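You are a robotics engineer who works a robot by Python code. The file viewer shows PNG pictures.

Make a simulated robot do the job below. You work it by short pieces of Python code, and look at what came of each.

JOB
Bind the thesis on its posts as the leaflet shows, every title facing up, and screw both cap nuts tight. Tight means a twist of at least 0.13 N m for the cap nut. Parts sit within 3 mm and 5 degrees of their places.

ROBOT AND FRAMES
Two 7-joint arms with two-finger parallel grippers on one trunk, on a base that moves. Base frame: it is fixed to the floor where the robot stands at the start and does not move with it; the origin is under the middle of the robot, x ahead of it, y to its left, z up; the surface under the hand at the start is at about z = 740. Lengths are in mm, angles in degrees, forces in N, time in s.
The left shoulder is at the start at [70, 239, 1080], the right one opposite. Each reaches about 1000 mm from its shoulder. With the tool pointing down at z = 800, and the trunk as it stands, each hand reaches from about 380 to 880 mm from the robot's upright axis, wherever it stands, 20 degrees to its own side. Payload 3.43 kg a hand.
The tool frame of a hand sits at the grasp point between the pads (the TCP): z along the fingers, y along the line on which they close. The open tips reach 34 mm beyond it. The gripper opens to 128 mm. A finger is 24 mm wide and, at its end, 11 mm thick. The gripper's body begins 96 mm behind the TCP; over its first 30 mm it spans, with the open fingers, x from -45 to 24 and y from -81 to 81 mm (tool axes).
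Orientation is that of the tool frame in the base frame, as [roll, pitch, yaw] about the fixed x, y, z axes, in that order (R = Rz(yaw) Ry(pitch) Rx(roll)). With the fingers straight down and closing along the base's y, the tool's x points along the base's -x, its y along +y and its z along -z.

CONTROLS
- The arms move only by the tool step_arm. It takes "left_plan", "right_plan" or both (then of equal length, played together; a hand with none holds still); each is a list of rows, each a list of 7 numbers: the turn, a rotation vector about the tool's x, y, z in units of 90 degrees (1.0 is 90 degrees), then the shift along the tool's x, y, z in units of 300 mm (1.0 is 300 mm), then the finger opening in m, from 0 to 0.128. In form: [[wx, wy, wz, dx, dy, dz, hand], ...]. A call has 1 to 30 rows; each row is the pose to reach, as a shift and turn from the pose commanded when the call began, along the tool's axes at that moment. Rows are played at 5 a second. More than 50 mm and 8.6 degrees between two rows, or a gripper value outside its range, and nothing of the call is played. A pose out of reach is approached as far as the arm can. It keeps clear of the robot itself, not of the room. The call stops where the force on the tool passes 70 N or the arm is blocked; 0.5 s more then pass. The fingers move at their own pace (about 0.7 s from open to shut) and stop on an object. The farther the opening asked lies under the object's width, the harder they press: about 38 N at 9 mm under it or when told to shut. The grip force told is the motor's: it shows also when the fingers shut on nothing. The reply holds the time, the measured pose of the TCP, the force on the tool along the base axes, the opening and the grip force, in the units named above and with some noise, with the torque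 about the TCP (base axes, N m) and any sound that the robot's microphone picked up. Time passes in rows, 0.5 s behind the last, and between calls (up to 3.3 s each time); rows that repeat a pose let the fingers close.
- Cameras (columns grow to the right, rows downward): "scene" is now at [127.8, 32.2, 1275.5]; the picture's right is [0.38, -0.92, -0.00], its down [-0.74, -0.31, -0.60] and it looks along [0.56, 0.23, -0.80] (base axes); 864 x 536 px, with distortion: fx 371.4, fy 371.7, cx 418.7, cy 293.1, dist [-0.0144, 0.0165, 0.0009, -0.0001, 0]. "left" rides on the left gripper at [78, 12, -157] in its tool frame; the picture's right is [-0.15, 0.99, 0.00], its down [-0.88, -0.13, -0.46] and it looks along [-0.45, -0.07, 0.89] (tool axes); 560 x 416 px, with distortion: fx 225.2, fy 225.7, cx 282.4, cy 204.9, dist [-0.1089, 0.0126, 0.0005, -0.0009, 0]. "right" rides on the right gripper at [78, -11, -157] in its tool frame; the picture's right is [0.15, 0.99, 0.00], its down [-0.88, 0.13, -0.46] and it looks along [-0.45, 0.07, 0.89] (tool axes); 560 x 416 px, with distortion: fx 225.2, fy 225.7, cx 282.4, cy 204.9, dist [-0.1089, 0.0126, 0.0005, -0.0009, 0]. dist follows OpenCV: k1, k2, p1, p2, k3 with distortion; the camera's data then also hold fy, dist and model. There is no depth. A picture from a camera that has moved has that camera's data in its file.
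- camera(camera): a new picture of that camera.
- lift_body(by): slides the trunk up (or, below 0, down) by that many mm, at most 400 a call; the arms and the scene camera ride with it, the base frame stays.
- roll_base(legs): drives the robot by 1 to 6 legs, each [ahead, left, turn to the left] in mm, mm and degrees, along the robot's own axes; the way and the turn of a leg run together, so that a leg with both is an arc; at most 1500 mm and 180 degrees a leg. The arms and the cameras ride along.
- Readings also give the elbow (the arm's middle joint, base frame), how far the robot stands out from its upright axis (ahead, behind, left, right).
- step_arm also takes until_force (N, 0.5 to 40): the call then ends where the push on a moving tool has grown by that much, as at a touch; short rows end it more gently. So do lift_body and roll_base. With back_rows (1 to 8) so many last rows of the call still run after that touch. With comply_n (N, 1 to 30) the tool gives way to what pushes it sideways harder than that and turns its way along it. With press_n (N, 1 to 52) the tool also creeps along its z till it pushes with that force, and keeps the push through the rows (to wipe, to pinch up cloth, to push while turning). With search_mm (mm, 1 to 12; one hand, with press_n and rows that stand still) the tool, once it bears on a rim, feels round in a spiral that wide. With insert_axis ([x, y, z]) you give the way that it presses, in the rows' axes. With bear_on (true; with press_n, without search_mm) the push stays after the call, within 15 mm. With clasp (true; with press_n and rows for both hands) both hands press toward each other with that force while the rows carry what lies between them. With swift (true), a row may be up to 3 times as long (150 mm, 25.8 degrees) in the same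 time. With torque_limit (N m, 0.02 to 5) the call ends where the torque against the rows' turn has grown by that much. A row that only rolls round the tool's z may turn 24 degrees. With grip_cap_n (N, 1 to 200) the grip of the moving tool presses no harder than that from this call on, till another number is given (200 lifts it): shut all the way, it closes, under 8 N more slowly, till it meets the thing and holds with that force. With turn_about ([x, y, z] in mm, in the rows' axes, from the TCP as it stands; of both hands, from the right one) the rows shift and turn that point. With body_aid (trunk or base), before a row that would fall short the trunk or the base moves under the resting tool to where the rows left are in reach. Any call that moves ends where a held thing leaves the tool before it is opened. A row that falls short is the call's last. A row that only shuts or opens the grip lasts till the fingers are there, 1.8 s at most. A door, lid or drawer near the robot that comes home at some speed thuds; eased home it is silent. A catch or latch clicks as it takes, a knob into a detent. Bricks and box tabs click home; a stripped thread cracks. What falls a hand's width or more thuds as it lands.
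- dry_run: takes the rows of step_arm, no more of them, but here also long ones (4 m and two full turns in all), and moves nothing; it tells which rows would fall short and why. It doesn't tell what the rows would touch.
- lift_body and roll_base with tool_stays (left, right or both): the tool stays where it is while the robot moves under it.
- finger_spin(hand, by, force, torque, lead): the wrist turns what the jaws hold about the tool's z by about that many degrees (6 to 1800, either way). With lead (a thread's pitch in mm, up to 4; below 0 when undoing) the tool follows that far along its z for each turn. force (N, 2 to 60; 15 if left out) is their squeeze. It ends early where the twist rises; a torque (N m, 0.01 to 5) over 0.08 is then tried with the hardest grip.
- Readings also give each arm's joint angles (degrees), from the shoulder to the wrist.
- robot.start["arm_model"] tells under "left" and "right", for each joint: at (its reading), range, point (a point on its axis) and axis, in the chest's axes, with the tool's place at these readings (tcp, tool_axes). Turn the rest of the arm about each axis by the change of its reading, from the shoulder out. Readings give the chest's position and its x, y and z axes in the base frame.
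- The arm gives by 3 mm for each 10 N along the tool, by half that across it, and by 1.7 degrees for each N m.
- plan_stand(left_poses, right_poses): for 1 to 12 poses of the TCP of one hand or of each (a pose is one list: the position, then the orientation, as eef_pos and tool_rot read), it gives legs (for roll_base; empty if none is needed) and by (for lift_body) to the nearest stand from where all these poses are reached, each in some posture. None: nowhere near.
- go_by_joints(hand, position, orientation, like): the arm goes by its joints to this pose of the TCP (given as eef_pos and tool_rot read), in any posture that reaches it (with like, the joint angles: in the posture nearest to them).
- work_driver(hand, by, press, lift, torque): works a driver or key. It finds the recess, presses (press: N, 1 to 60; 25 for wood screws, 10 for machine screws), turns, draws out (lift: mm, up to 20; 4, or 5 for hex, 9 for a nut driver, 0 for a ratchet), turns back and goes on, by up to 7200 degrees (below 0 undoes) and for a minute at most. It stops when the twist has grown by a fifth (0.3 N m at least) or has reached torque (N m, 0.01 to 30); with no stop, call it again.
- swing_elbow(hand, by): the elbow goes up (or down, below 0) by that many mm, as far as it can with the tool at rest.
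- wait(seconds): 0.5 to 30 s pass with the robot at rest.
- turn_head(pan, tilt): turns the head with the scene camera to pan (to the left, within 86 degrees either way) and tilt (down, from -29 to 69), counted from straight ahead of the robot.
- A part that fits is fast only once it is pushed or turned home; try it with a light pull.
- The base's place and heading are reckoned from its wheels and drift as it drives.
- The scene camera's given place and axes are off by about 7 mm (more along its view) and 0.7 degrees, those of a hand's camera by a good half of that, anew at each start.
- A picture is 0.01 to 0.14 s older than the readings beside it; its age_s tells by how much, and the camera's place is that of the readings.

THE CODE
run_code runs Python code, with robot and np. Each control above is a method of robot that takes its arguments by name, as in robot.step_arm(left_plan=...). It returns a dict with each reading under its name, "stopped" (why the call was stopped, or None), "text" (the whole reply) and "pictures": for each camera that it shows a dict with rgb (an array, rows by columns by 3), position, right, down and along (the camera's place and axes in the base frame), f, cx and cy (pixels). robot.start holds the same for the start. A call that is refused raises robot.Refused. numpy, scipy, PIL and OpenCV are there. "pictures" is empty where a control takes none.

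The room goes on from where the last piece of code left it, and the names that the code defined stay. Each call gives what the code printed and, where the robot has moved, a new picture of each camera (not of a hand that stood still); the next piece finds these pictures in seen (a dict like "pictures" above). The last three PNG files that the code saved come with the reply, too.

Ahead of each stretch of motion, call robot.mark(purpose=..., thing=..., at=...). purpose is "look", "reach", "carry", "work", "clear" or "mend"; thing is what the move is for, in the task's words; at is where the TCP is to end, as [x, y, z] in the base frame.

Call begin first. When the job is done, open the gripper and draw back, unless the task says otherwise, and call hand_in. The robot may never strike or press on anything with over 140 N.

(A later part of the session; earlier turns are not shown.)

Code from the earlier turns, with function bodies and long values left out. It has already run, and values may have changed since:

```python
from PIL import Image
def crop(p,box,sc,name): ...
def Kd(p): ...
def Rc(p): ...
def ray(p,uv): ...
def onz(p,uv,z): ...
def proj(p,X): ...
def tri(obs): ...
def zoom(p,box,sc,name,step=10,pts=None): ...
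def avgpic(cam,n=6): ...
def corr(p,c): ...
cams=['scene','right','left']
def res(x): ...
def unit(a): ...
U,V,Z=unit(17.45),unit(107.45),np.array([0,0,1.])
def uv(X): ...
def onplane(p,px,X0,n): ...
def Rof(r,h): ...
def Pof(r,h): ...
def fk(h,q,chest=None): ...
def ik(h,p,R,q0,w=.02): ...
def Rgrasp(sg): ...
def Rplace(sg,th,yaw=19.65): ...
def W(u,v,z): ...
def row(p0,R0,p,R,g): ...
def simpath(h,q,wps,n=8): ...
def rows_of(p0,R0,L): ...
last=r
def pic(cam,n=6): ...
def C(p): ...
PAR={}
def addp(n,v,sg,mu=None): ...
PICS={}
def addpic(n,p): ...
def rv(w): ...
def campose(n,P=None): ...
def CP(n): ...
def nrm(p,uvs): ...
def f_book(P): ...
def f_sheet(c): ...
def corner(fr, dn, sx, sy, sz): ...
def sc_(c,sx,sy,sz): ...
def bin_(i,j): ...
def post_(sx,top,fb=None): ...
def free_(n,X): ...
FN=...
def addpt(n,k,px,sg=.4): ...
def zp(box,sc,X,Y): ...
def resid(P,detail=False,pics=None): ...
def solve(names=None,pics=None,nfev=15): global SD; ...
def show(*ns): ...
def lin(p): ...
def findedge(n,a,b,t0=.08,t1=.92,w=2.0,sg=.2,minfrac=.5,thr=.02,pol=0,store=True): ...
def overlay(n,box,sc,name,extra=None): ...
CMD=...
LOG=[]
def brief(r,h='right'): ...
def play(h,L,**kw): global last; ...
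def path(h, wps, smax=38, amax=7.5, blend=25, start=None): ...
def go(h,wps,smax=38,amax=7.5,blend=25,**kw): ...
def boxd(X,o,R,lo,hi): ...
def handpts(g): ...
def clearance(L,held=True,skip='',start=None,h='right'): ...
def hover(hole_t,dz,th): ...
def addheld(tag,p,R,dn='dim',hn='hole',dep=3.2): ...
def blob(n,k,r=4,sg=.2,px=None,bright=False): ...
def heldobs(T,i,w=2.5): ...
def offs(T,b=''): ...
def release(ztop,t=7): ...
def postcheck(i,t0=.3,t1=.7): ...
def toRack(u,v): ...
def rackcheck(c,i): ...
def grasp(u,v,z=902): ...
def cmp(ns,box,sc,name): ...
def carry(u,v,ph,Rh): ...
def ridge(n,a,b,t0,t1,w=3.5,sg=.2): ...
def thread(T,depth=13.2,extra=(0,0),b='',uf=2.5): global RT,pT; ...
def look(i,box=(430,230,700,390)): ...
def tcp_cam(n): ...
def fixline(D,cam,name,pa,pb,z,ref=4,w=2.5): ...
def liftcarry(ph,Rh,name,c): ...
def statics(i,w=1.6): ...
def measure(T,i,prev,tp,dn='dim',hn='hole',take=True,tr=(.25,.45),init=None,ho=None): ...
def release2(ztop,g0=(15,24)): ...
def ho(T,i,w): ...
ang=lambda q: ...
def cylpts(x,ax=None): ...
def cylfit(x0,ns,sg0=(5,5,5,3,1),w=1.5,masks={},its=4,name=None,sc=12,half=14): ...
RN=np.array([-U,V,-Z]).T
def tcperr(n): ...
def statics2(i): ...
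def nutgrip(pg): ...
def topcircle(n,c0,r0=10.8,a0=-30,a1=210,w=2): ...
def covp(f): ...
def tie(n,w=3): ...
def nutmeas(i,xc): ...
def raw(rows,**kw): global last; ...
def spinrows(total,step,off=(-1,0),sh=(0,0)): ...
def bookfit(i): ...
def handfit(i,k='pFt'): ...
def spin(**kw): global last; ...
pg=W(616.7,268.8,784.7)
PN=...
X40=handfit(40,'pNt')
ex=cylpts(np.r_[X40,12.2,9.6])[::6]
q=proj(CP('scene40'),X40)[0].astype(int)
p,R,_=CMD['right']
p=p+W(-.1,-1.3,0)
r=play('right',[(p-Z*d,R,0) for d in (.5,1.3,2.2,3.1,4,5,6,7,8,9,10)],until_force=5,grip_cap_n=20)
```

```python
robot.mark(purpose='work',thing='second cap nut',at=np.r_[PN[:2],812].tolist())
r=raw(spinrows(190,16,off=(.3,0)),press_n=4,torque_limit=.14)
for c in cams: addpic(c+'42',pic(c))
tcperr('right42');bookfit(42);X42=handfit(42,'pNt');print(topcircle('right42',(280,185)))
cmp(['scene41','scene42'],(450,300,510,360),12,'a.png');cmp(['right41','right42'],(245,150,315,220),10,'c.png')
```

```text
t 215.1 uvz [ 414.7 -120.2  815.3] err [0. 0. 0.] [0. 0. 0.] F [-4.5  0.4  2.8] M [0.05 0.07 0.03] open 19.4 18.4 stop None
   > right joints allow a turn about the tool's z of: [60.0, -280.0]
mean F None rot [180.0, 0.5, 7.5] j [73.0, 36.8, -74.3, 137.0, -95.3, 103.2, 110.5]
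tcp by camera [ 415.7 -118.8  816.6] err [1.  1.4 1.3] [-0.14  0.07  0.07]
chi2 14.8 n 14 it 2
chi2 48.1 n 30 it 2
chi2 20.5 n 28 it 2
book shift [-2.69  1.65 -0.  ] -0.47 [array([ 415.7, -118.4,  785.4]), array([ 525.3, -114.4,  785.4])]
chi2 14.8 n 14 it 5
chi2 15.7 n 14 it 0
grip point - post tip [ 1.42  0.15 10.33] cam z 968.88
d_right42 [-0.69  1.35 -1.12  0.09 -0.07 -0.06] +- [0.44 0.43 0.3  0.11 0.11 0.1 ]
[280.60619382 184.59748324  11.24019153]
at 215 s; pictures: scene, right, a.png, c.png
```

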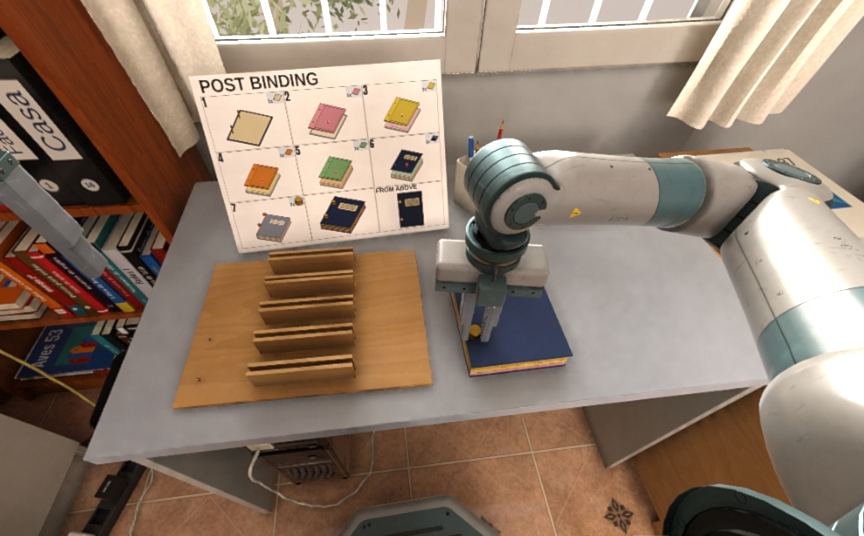

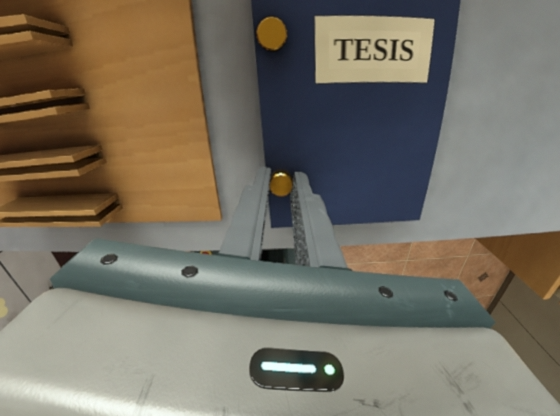

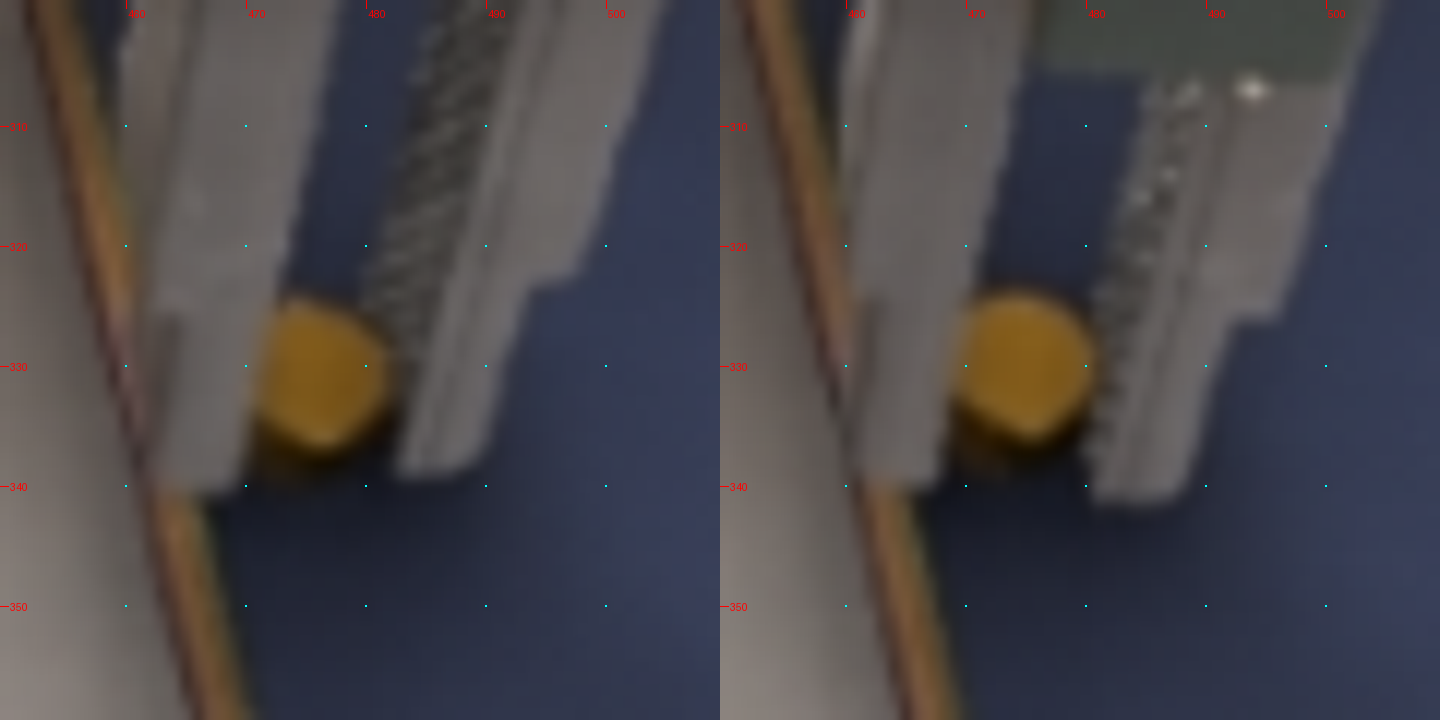

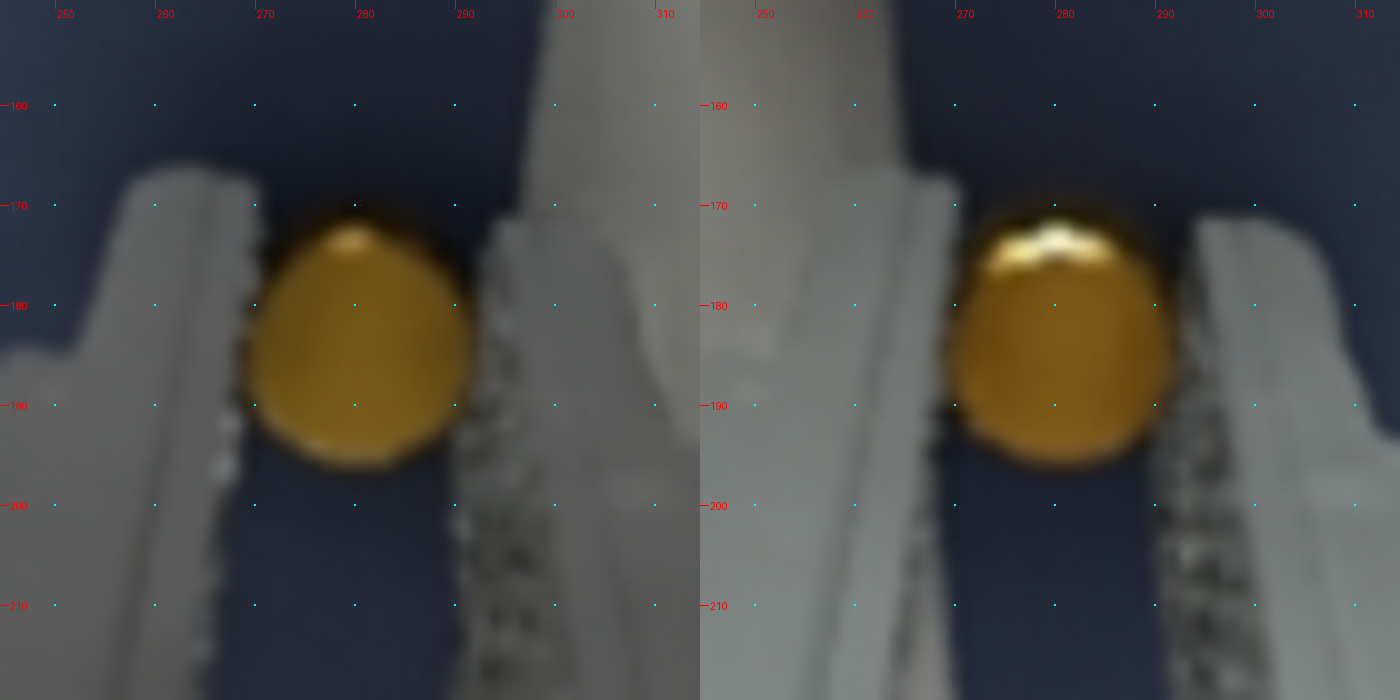

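```python
X,e=tri([(CP('right42'),(280.6,184.6)),(CP('scene42'),(474.7,329.8))]);print(uv(X),e,uv(FN['pNt'](PAR)))
assert X[2]<796
r=spin(by=1620,force=15,torque=.2,lead=.8);print(uv(np.array(last['right_elbow'])))
for c in cams: addpic(c+'43',pic(c))
bookfit(43);handfit(43,'pNt')
zoom(PICS['scene43'],(430,240,600,390),7,'a.png',20);zoom(PICS['left43'],(0,130,130,260),7,'b.png',20);cmp(['right42','right43'],(245,150,315,220),10,'c.png')
```

```text
[ 415.9 -118.8  793.4] [array([0.7, 0.2]), array([-0.4, -0. ])] [ 415.7 -118.4  785.4]
t 275.8 uvz [ 416.4 -122.3  813. ] err [0. 0. 0.] [0. 0. 0.] F [-0.1 -0.4  0.6] M [0.02 0.02 0.03] open 31.4 0.0 stop None
   > fingers rolled: 1313.0
   > strokes: 9
rot [-179.8, 0.4, 13.9] j [61.6, 33.4, -60.8, 137.1, -97.6, 114.9, 102.5]
[ 431.6 -429.2  912.7]
chi2 17.9 n 14 it 2
chi2 23.7 n 28 it 2
chi2 23.7 n 28 it 1
book shift [-3.61  0.73 -0.  ] -0.14 [array([ 414.8, -119.7,  785.4]), array([ 524.4, -115. ,  785.4])]
chi2 11.8 n 8 it 4
chi2 19.6 n 14 it 1
grip point - post tip [2.88 0.43 7.47] cam z 965.92
d_right43 [-1.48  0.82 -0.99  0.1  -0.02 -0.19] +- [0.42 0.45 0.3  0.11 0.11 0.1 ]
at 276 s; pictures: scene, right, a.png, b.png, c.png
```

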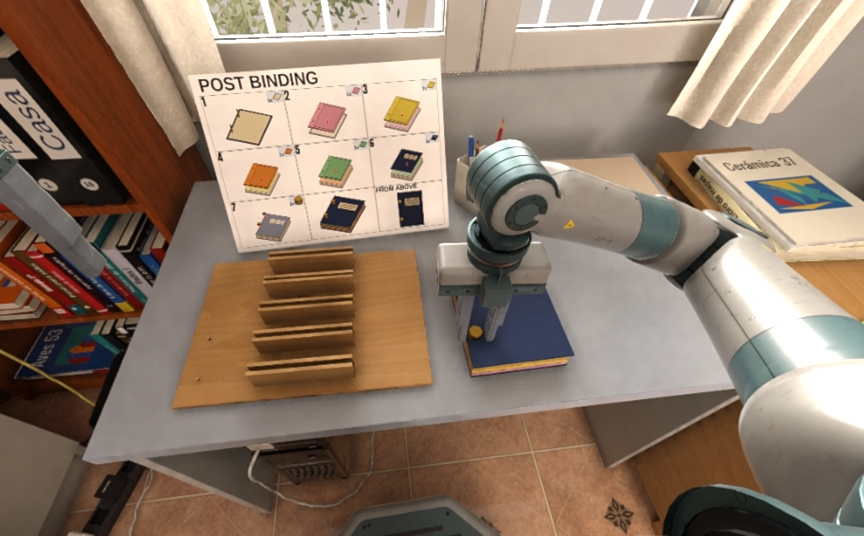

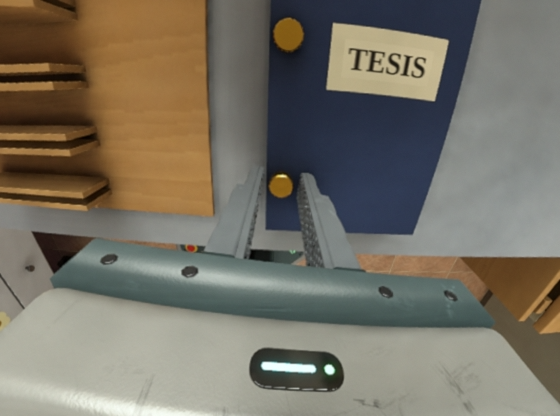

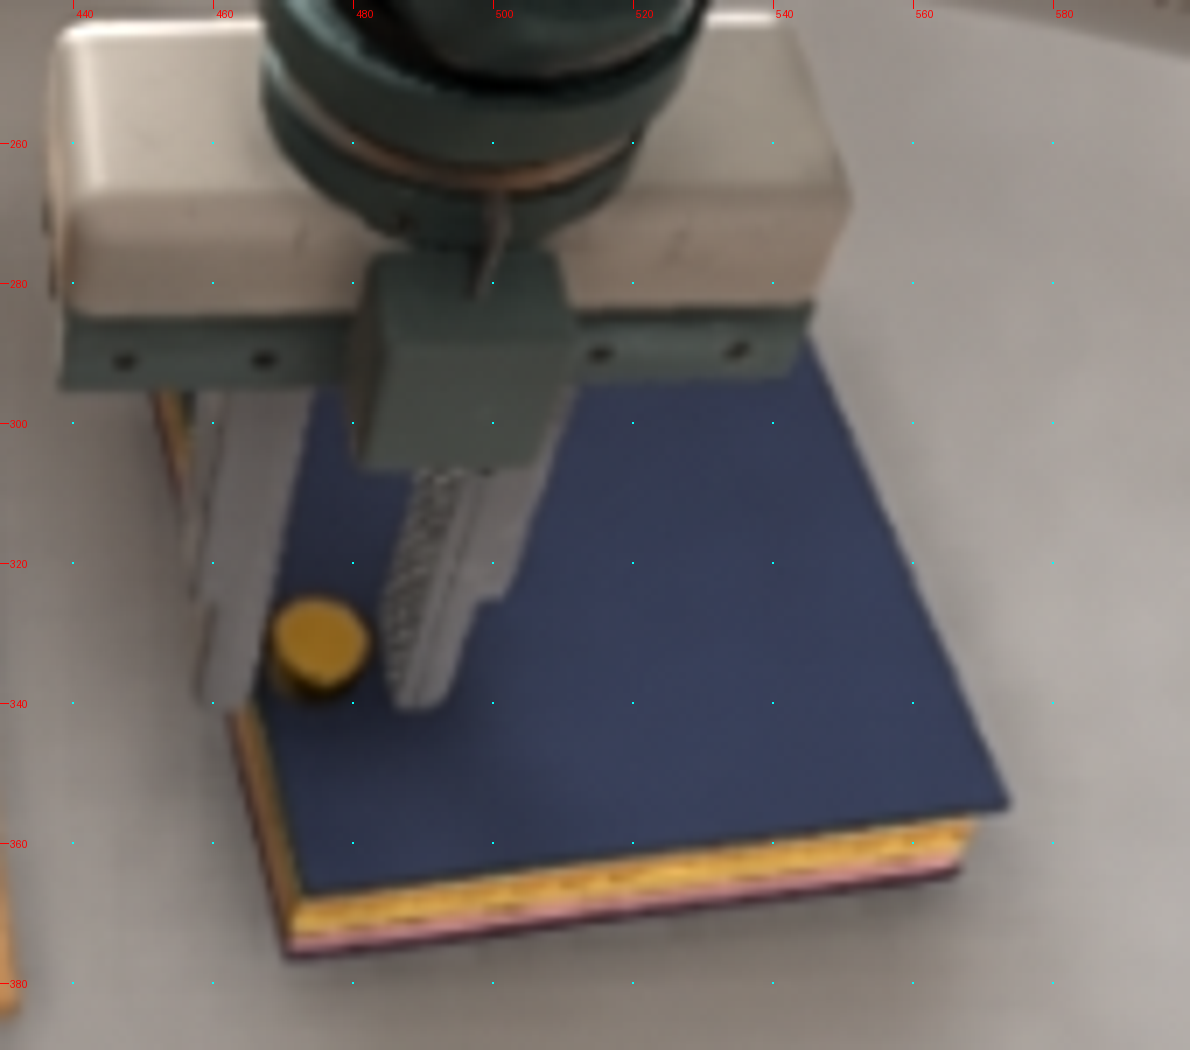

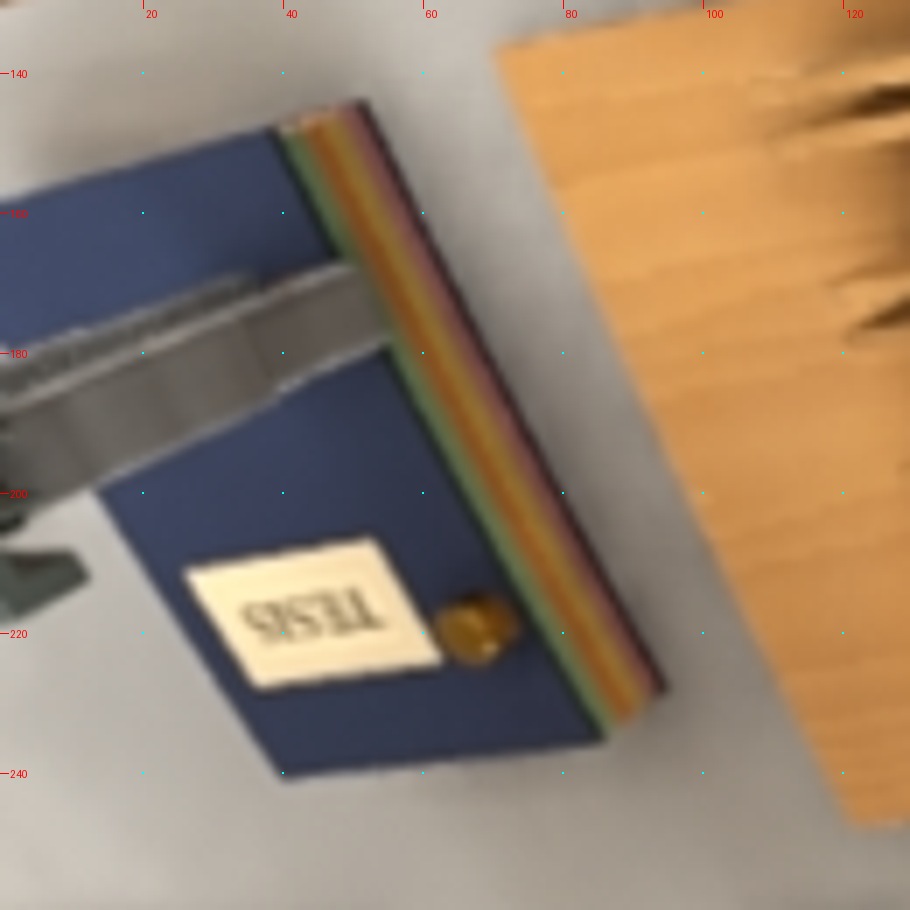

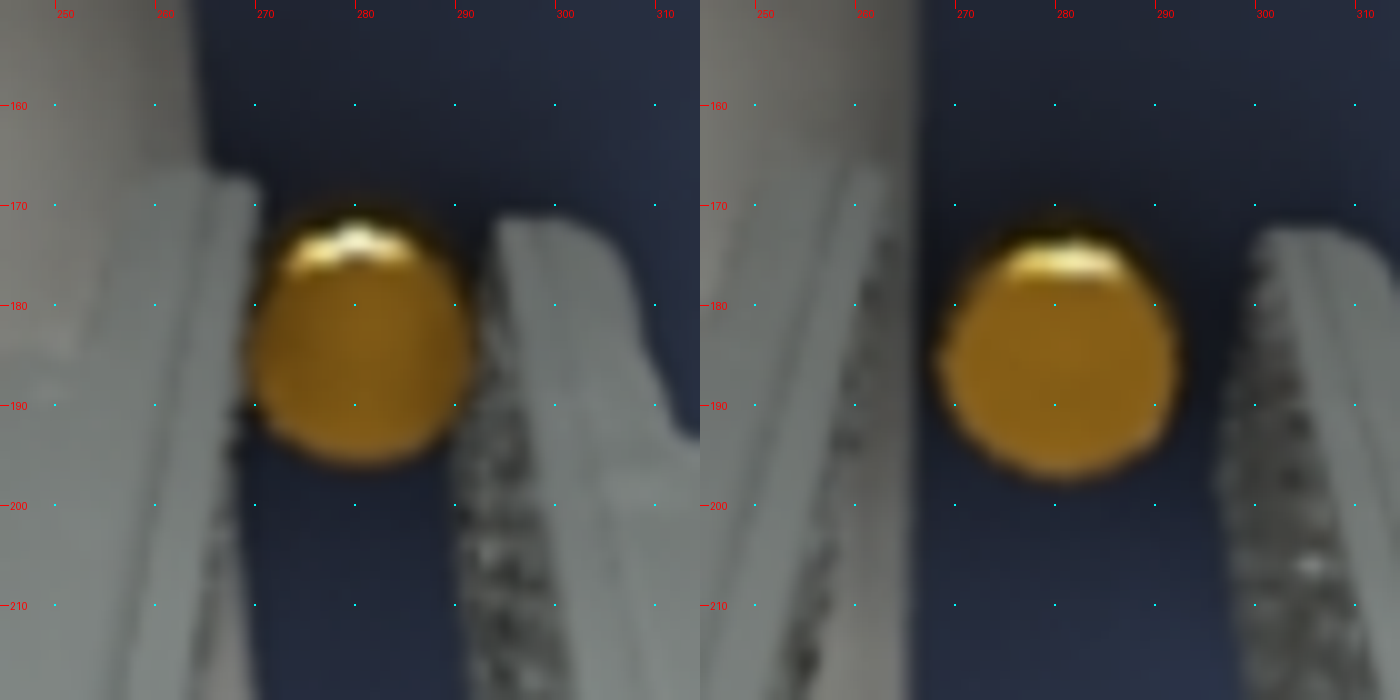

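```python
r=spin(by=540,force=15,torque=.2,lead=.8);print(uv(np.array(last['right_elbow'])))
for c in cams: addpic(c+'44',pic(c))
bookfit(44);handfit(44,'pNt')
cmp(['scene43','scene44'],(450,300,510,360),12,'a.png');cmp(['right43','right44'],(245,150,315,220),10,'c.png')
```

```text
t 317.8 uvz [ 414.6 -121.9  814.9] err [0. 0. 0.] [0. 0. 0.] F [0.1 0.2 0.4] M [-0.02 -0.05  0.  ] open 30.9 0.0 stop the twist at the wrist rose to the torque asked for
   > fingers rolled: 302.0
   > strokes: 8
   > stopped: the twist at the wrist rose to the torque asked for
rot [179.8, -0.6, -113.1] j [69.9, 36.0, -70.6, 137.1, -95.6, 106.8, -129.1]
[ 440.8 -446.3  958.3]
chi2 23.0 n 14 it 2
chi2 29.9 n 32 it 1
chi2 29.4 n 32 it 0
book shift [-3.65  1.03 -0.  ] -0.38 [array([ 414.8, -119.1,  785.4]), array([ 524.3, -114.9,  785.4])]
chi2 22.3 n 14 it 2
chi2 22.9 n 14 it 0
grip point - post tip [-2.15 -3.65  8.47] cam z 967.99
d_right44 [ 0.44  0.41 -1.19 -0.04 -0.05 -0.06] +- [0.43 0.55 0.35 0.13 0.11 0.1 ]
at 318 s; pictures: scene, right, a.png, c.png
```

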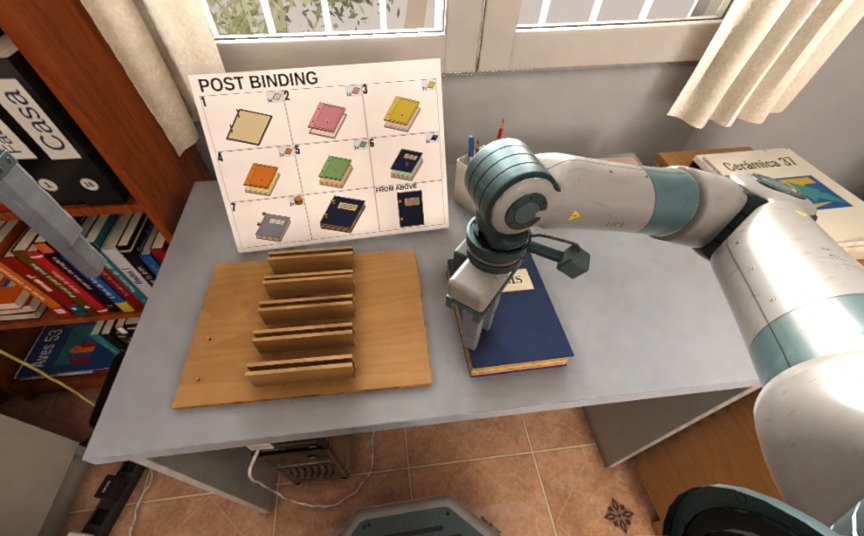

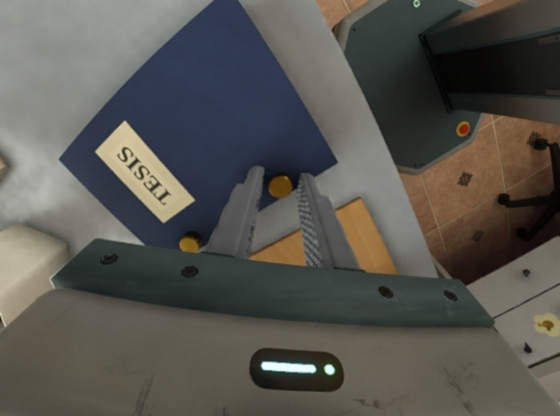

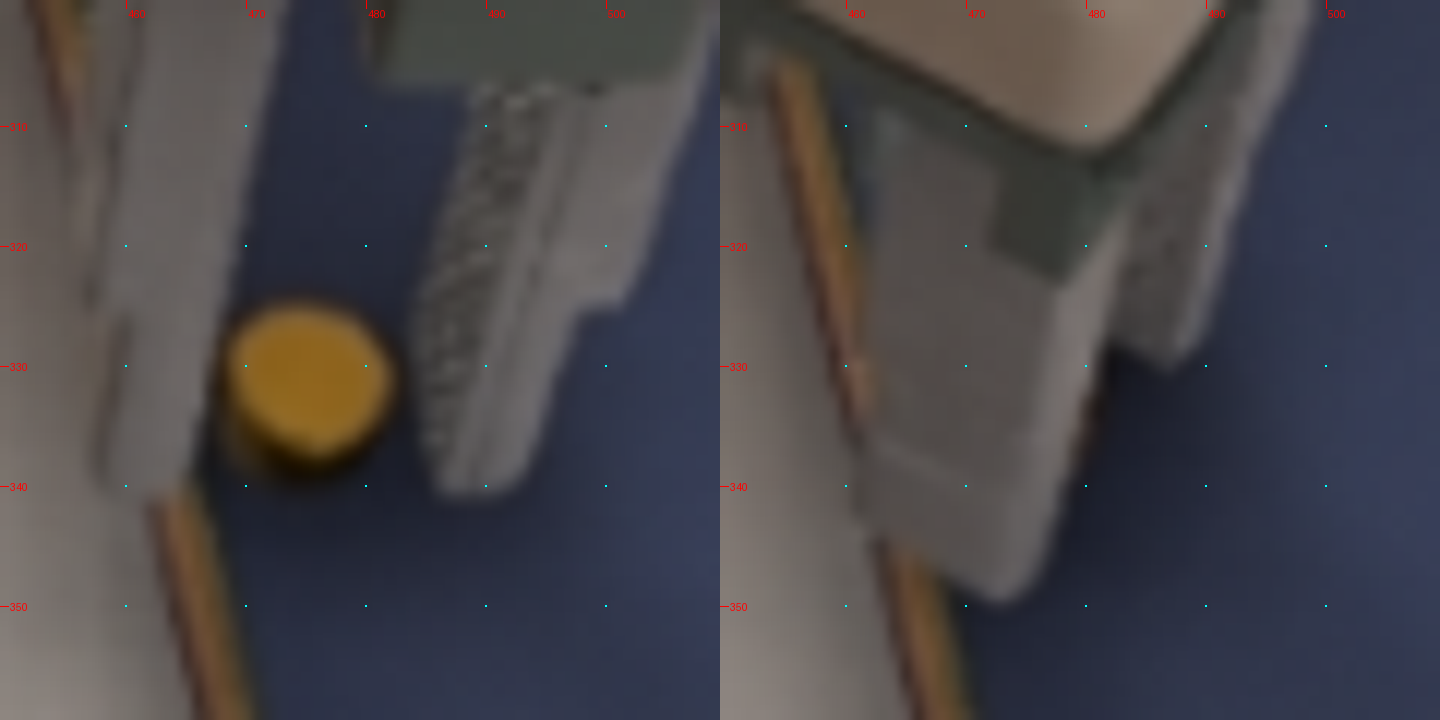

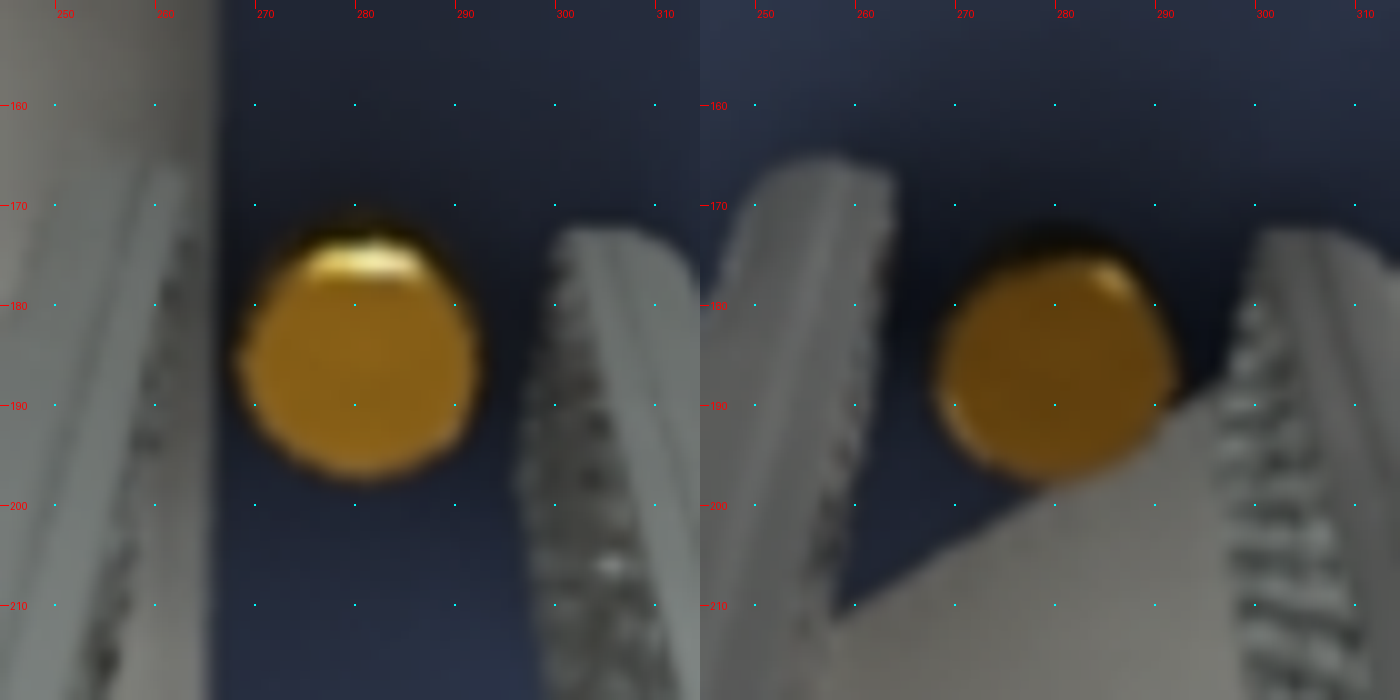

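```python
print(LOG[-1][2]['text'][-400:])
r=raw([[0,0,0,0,0,1.5/300,.02]]+[[0,0,0,0,0,1.5/300,0]]*3,grip_cap_n=32)
y0=r['right_joint angles'][6]
r=raw([[0,0,a/90,0,0,0,0] for a in np.arange(1,31)*.25],torque_limit=.19)
print('turned',r['right_joint angles'][6]-y0)
```

```text
bow: [554.4, -293.6, 958.3]
trunk travel left (down, up): [-554.0, 386.0]
robot x, y, heading: [-0.4, 2.9, 20.4]
stands out: [494.0, 299.0, 698.0, 544.0]
chest position: [2.7, 2.7, 1073.2]
chest axes: [[0.9378, 0.3471, -0.0034], [-0.3471, 0.9378, -0.0008], [0.003, 0.002, 1.0]]
head pan, tilt: [-8.0, 53.0]
fingers rolled: 302.0
strokes: 8
stopped: the twist at the wrist rose to the torque asked for
t 319.1 uvz [ 414.6 -122.3  812.1] err [0. 0. 0.] [0. 0. 0.] F [-2.2  1.5  1.1] M [-0.02 -0.05 -0.02] open 18.9 29.6 stop None
   > right joints allow a turn about the tool's z of: [300.0, -40.0]
mean F [-3.18, -0.18, 0.0] rot [179.8, -0.7, -113.1] j [71.6, 36.5, -72.8, 137.0, -95.4, 105.0, -129.0]
t 326.9 uvz [ 414.6 -122.2  812.1] err [0. 0. 0.] [0. 0. 0.] F [ 0.9  1.2 -0.3] M [ 0.03 -0.05 -0.03] open 18.8 29.1 stop stopped in row 23 (right hand): the torque grew by the amount asked; the commanded pose is now the measured one
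   > right joints allow a turn about the tool's z of: [290.0, -40.0]
   > stopped in row 23 (right hand): the torque grew by the amount asked; the commanded pose is now the measured one
mean F None rot [180.0, -0.5, -118.3] j [77.5, 37.7, -79.7, 137.3, -94.8, 99.1, -122.9]
turned 6.099999999999994
at 327 s; pictures: scene, right
```

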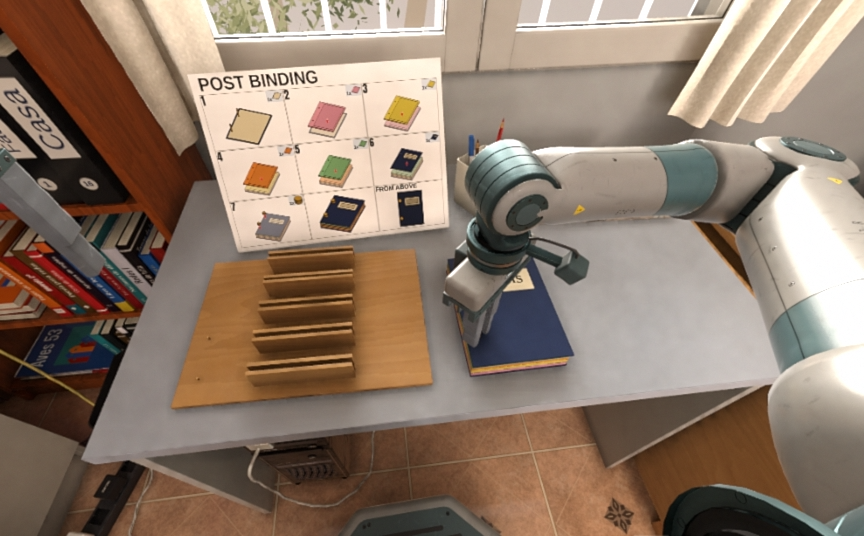

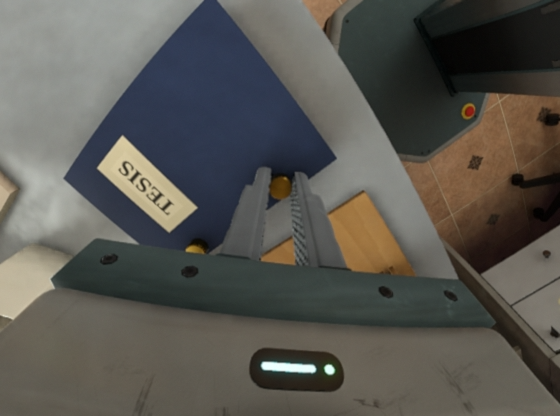

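```python
r=raw([[0,0,a/90,0,0,0,0] for a in np.arange(1,9)*.3],torque_limit=.3)
ms=[r['right_moment'][2]]
for i in range(4):
    q=robot.wait(seconds=.5);ms.append(q['right_moment'][2])
print(ms,[k for k in q if 'mean' in k])
print('noise',np.std([l[2]['left_moment'][2] for l in LOG]),np.mean([l[2]['right_moment'][2] for l in LOG if l[2]['right_finger_force']<1]))
```

```text
t 329.3 uvz [ 414.4 -122.4  812.1] err [0. 0. 0.] [0. 0. 0.] F [ 0.5  1.3 -0.6] M [ 0.02 -0.06  0.2 ] open 18.8 29.9 stop None
   > right joints allow a turn about the tool's z of: [290.0, -50.0]
mean F None rot [-180.0, -0.4, -120.2] j [77.4, 37.7, -79.7, 137.4, -94.8, 99.2, -121.0]
[0.2, 0.15, 0.1, 0.06, 0.04] ['left_mean force', 'right_mean force']
noise 0.017440148800114415 0.007857142857142856
at 331 s; pictures: scene
```

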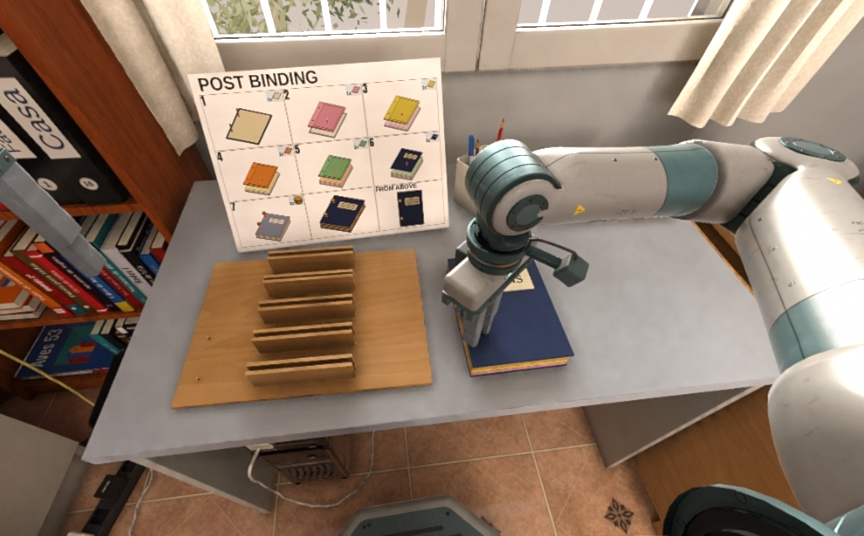

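```python
p,R,_=CMD['right'];end=W(450,-260,950)
robot.mark(purpose='clear',thing='second cap nut',at=end.tolist())
L=[(p,R,36),(p,R,40),(p+Z*3,R,45)];L+=path('right',[(p+Z*60,R,70),(end,R,128)],smax=36,blend=18,start=L[-1])
d=robot.dry_run(right_plan=rows_of(p,R,L))['text'];print(d);clearance(L,held=False)
if 'every row' in d:
    r=play('right',L,grip_cap_n=200)
    for c in cams: addpic(c+'45',pic(c))
    bookfit(45)
    for k,nm in (('pFt','n1.png'),('pNt','n2.png')):
        X=FN[k](PAR);cylfit([X[0],X[1],790,12.2,9.8],['left45','scene45'],(.7,.7,3,.1,.2),name=nm)
    Image.fromarray(np.vstack([np.array(Image.open(n)) for n in ('n1.png','n2.png')])).save('c.png')
    zoom(PICS['scene45'],(430,240,600,390),7,'a.png',40);zoom(PICS['left45'],(0,130,130,260),7,'b.png',40)
```

```text
every row is in reach
11 {'table': (38.0, 0), 'posts': (0.0, 0), 'cup': (196.0, 10), 'leaf': (250.9, 2)}
t 334.1 uvz [ 448.8 -260.8  950.2] err [-1.2 -0.8  0.2] [ 0.44  0.26 -0.  ] F [-0.2 -0.4  0.5] M [ 0.01 -0.    0.  ] open 128.0 0.1 stop None
   > right joints allow a turn about the tool's z of: [320.0, -30.0]
chi2 28.1 n 14 it 2
chi2 52.0 n 38 it 1
chi2 49.8 n 38 it 0
book shift [-3.4   0.79 -0.  ] -0.7 [array([ 415. , -119.1,  785.4]), array([ 524.6, -115.5,  785.4])]
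left45 43 0.56 [-0.02  0.27 -0.15]
scene45 48 0.36 [-0.15  0.14  0.12]
[ 524.2 -115.8  791.3] [12.22  9.73]
left45 45 0.53 [-0.02  0.11  0.3 ]
scene45 38 0.3 [-0.04  0.16 -0.03]
[ 416.  -119.7  789.6] [12.19  9.5 ]
at 334 s; pictures: scene, right, c.png, a.png, b.png
```

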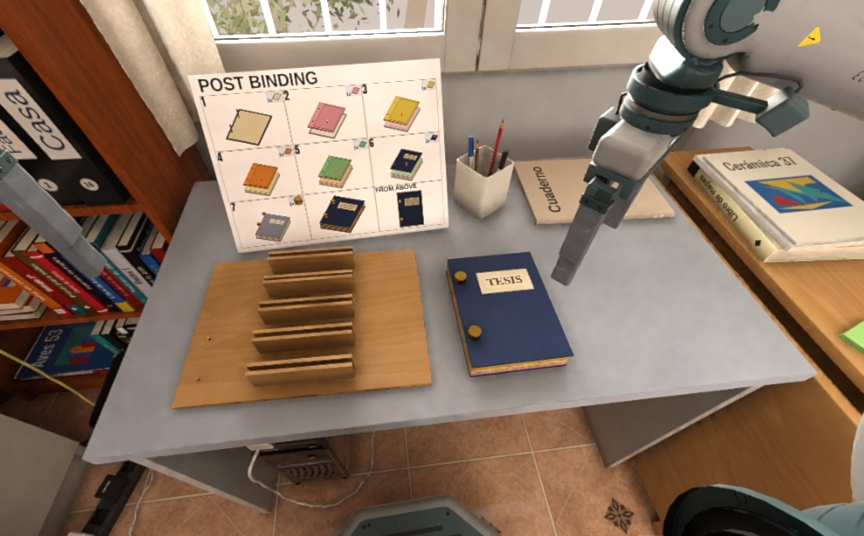

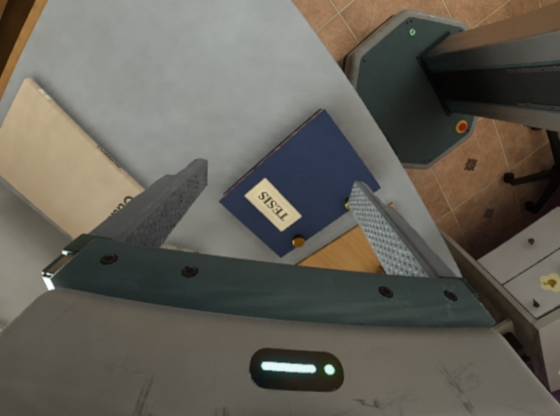

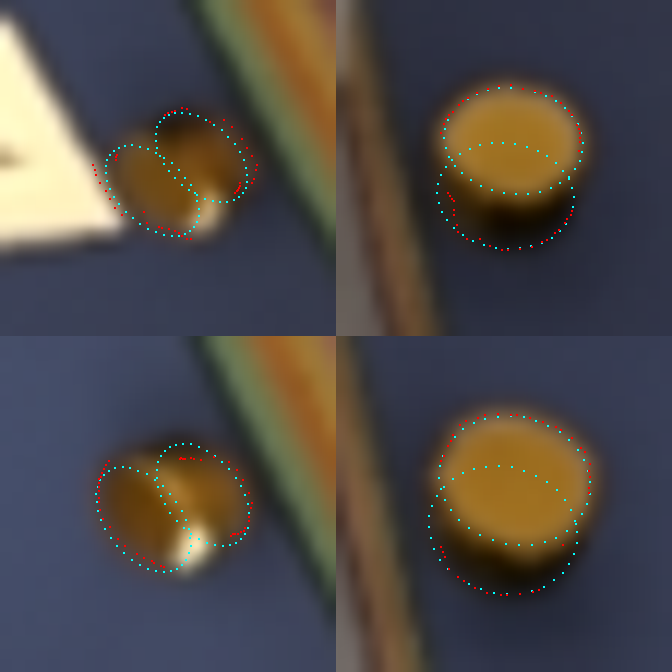

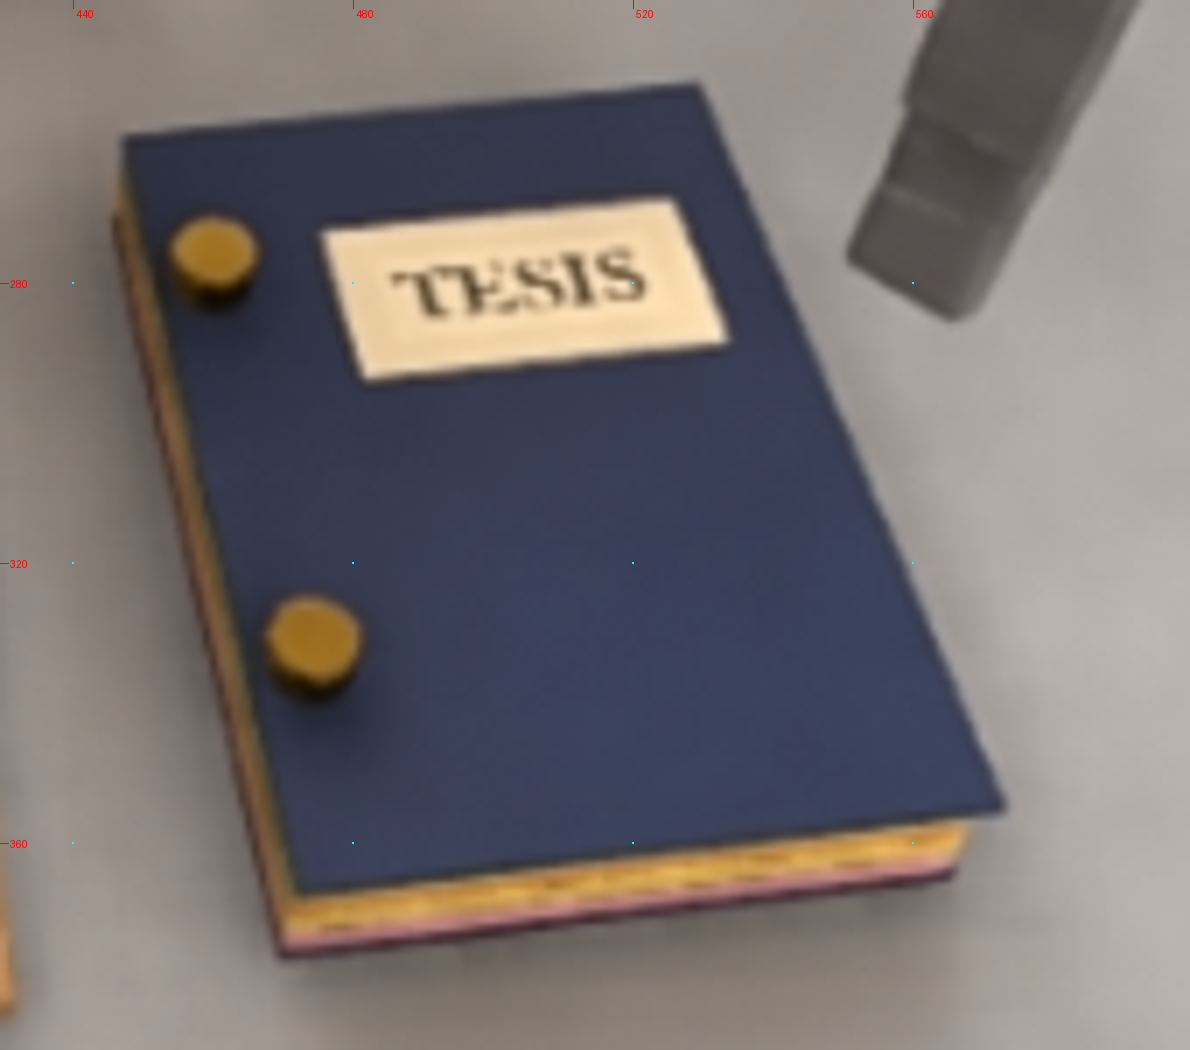

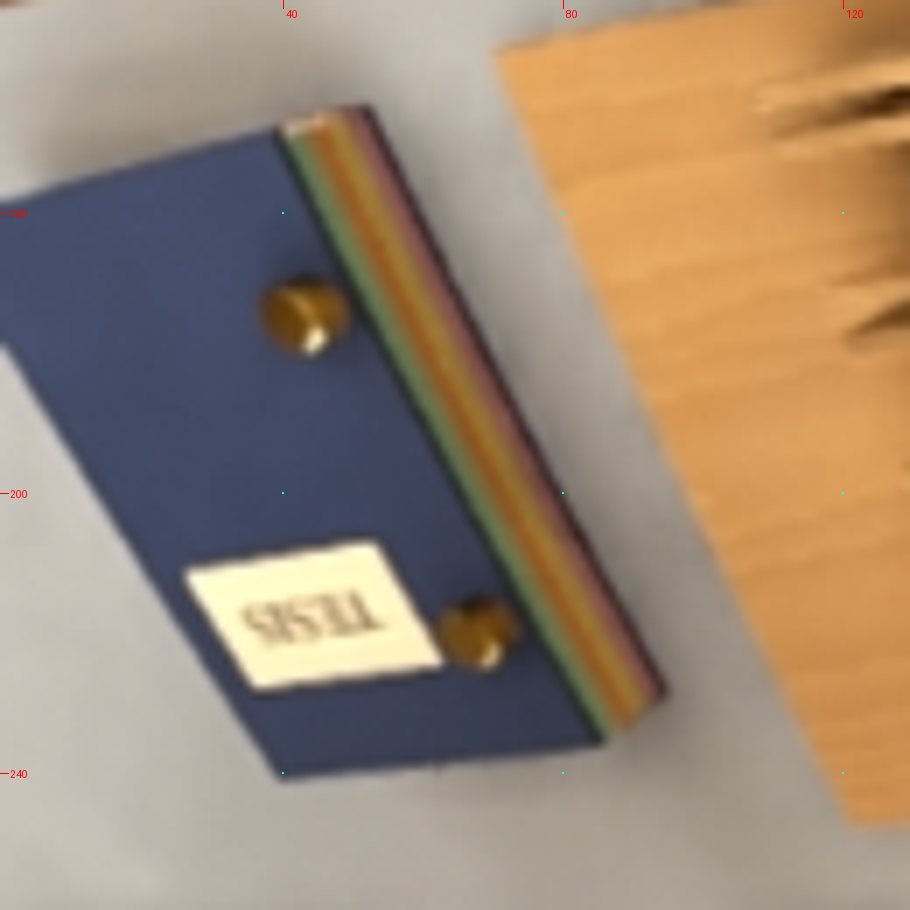

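```python
PF=FN['pFt'](PAR);p,R,_=CMD['right']
zt=R[:,2];R=rv(np.degrees(np.cross(zt,-Z)))@R;R=rv(-.3*U-.2*V)@R
# the readings put the hand's axis 3 mm to the right of a centred nut in this posture
tg=np.r_[PF[:2],812]+W(.5,-2,0)
robot.mark(purpose='reach',thing='first cap nut',at=tg.tolist())
r=go('right',[(tg+Z*55,R,40),(tg+Z*18,R,34)],smax=36,blend=18)
for c in cams: addpic(c+'46',pic(c))
tcperr('right46');handfit(46);c46=topcircle('right46',(280,180),10);print(c46)
o,Rr=campose('right46');ax=onz(CP('right46'),(280.2,186.2),o[2]-177);print('axis',uv(ax),'nut',uv(onz(CP('right46'),c46[:2],790.3)))
zoom(PICS['right46'],(235,140,325,225),9,'a.png')
```

```text
t 336.5 uvz [ 527.5 -116.2  828.9] err [ 2.4  1.2 -1.1] [ 0.16  0.21 -0.1 ] F [-0.  -0.4 -0.5] M [-0.   -0.01 -0.01] open 33.1 0.0 stop None
   > right joints allow a turn about the tool's z of: [310.0, -30.0]
tcp by camera [ 527.3 -116.   830.7] err [2.2 1.5 0.7] [ 0.36  0.33 -0.13]
chi2 18.0 n 14 it 3
chi2 17.8 n 14 it 0
grip point - post tip [-0.11 -1.97 25.06] cam z 984.17
d_right46 [ 0.66  0.03 -2.21 -0.04  0.06  0.16] +- [0.5  0.47 0.36 0.14 0.13 0.08]
[281.09814744 176.91020658  10.984295  ]
axis [ 526.5 -115.5  807.2] nut [ 524.5 -116.7  790.3]
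at 337 s; pictures: scene, right, a.png
```

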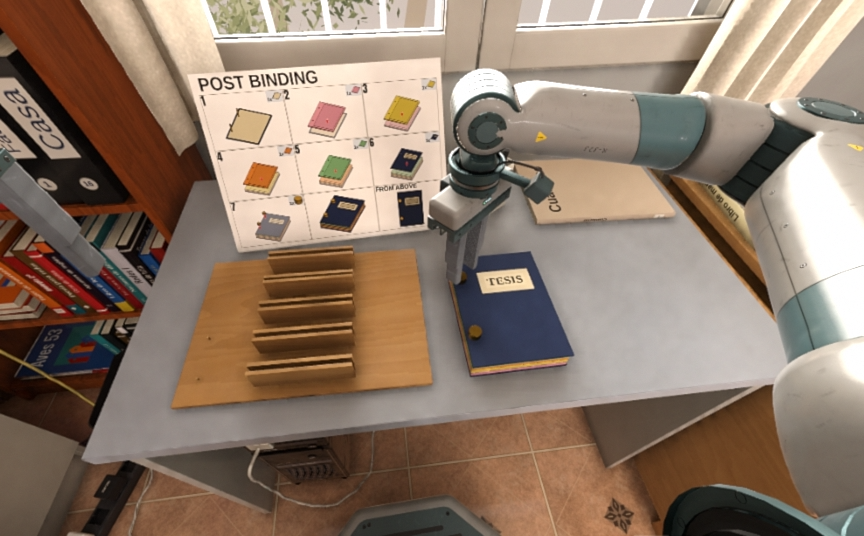

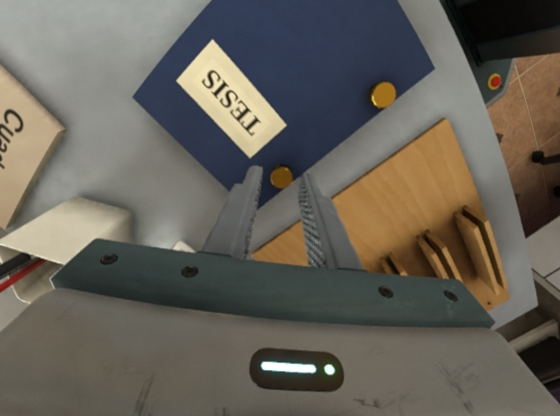

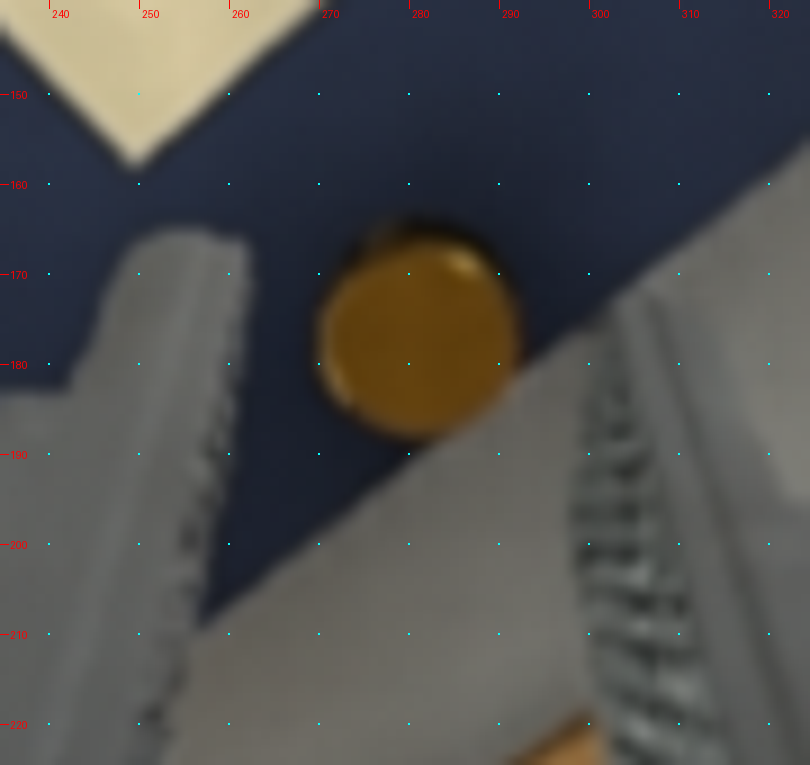

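```python
p,R,_=CMD['right'];p=p+W(-1.9,-1,-19)
r=play('right',[(p+Z*d,R,g) for d,g in ((12,33),(4,30),(0,28),(0,15),(0,0),(0,0),(0,0))],grip_cap_n=32)
robot.mark(purpose='work',thing='first cap nut',at=p.tolist())
r=raw([[0,0,a/90,0,0,0,0] for a in np.arange(1,13)*.3],torque_limit=.3)
q=robot.wait(seconds=.5);print(r['right_moment'],q['right_moment'])
```

```text
t 338.6 uvz [ 524.1 -117.2  811.9] err [0.9 1.2 0.9] [-0.   -0.21 -0.1 ] F [1.2 1.5 0.4] M [0.04 0.01 0.03] open 19.0 30.1 stop None
   > right joints allow a turn about the tool's z of: [310.0, -30.0]
t 342.6 uvz [ 523.8 -117.5  811.9] err [0. 0. 0.] [0. 0. 0.] F [ 1.   0.7 -0.5] M [ 0.07 -0.02  0.14] open 19.1 30.6 stop None
   > right joints allow a turn about the tool's z of: [310.0, -30.0]
mean F None rot [-179.6, -0.3, -123.6] j [82.1, 36.8, -83.6, 118.7, -95.1, 94.7, -134.8]
[0.07, 0.0, 0.14] [0.02, -0.02, 0.1]
at 343 s; pictures: scene, right
```

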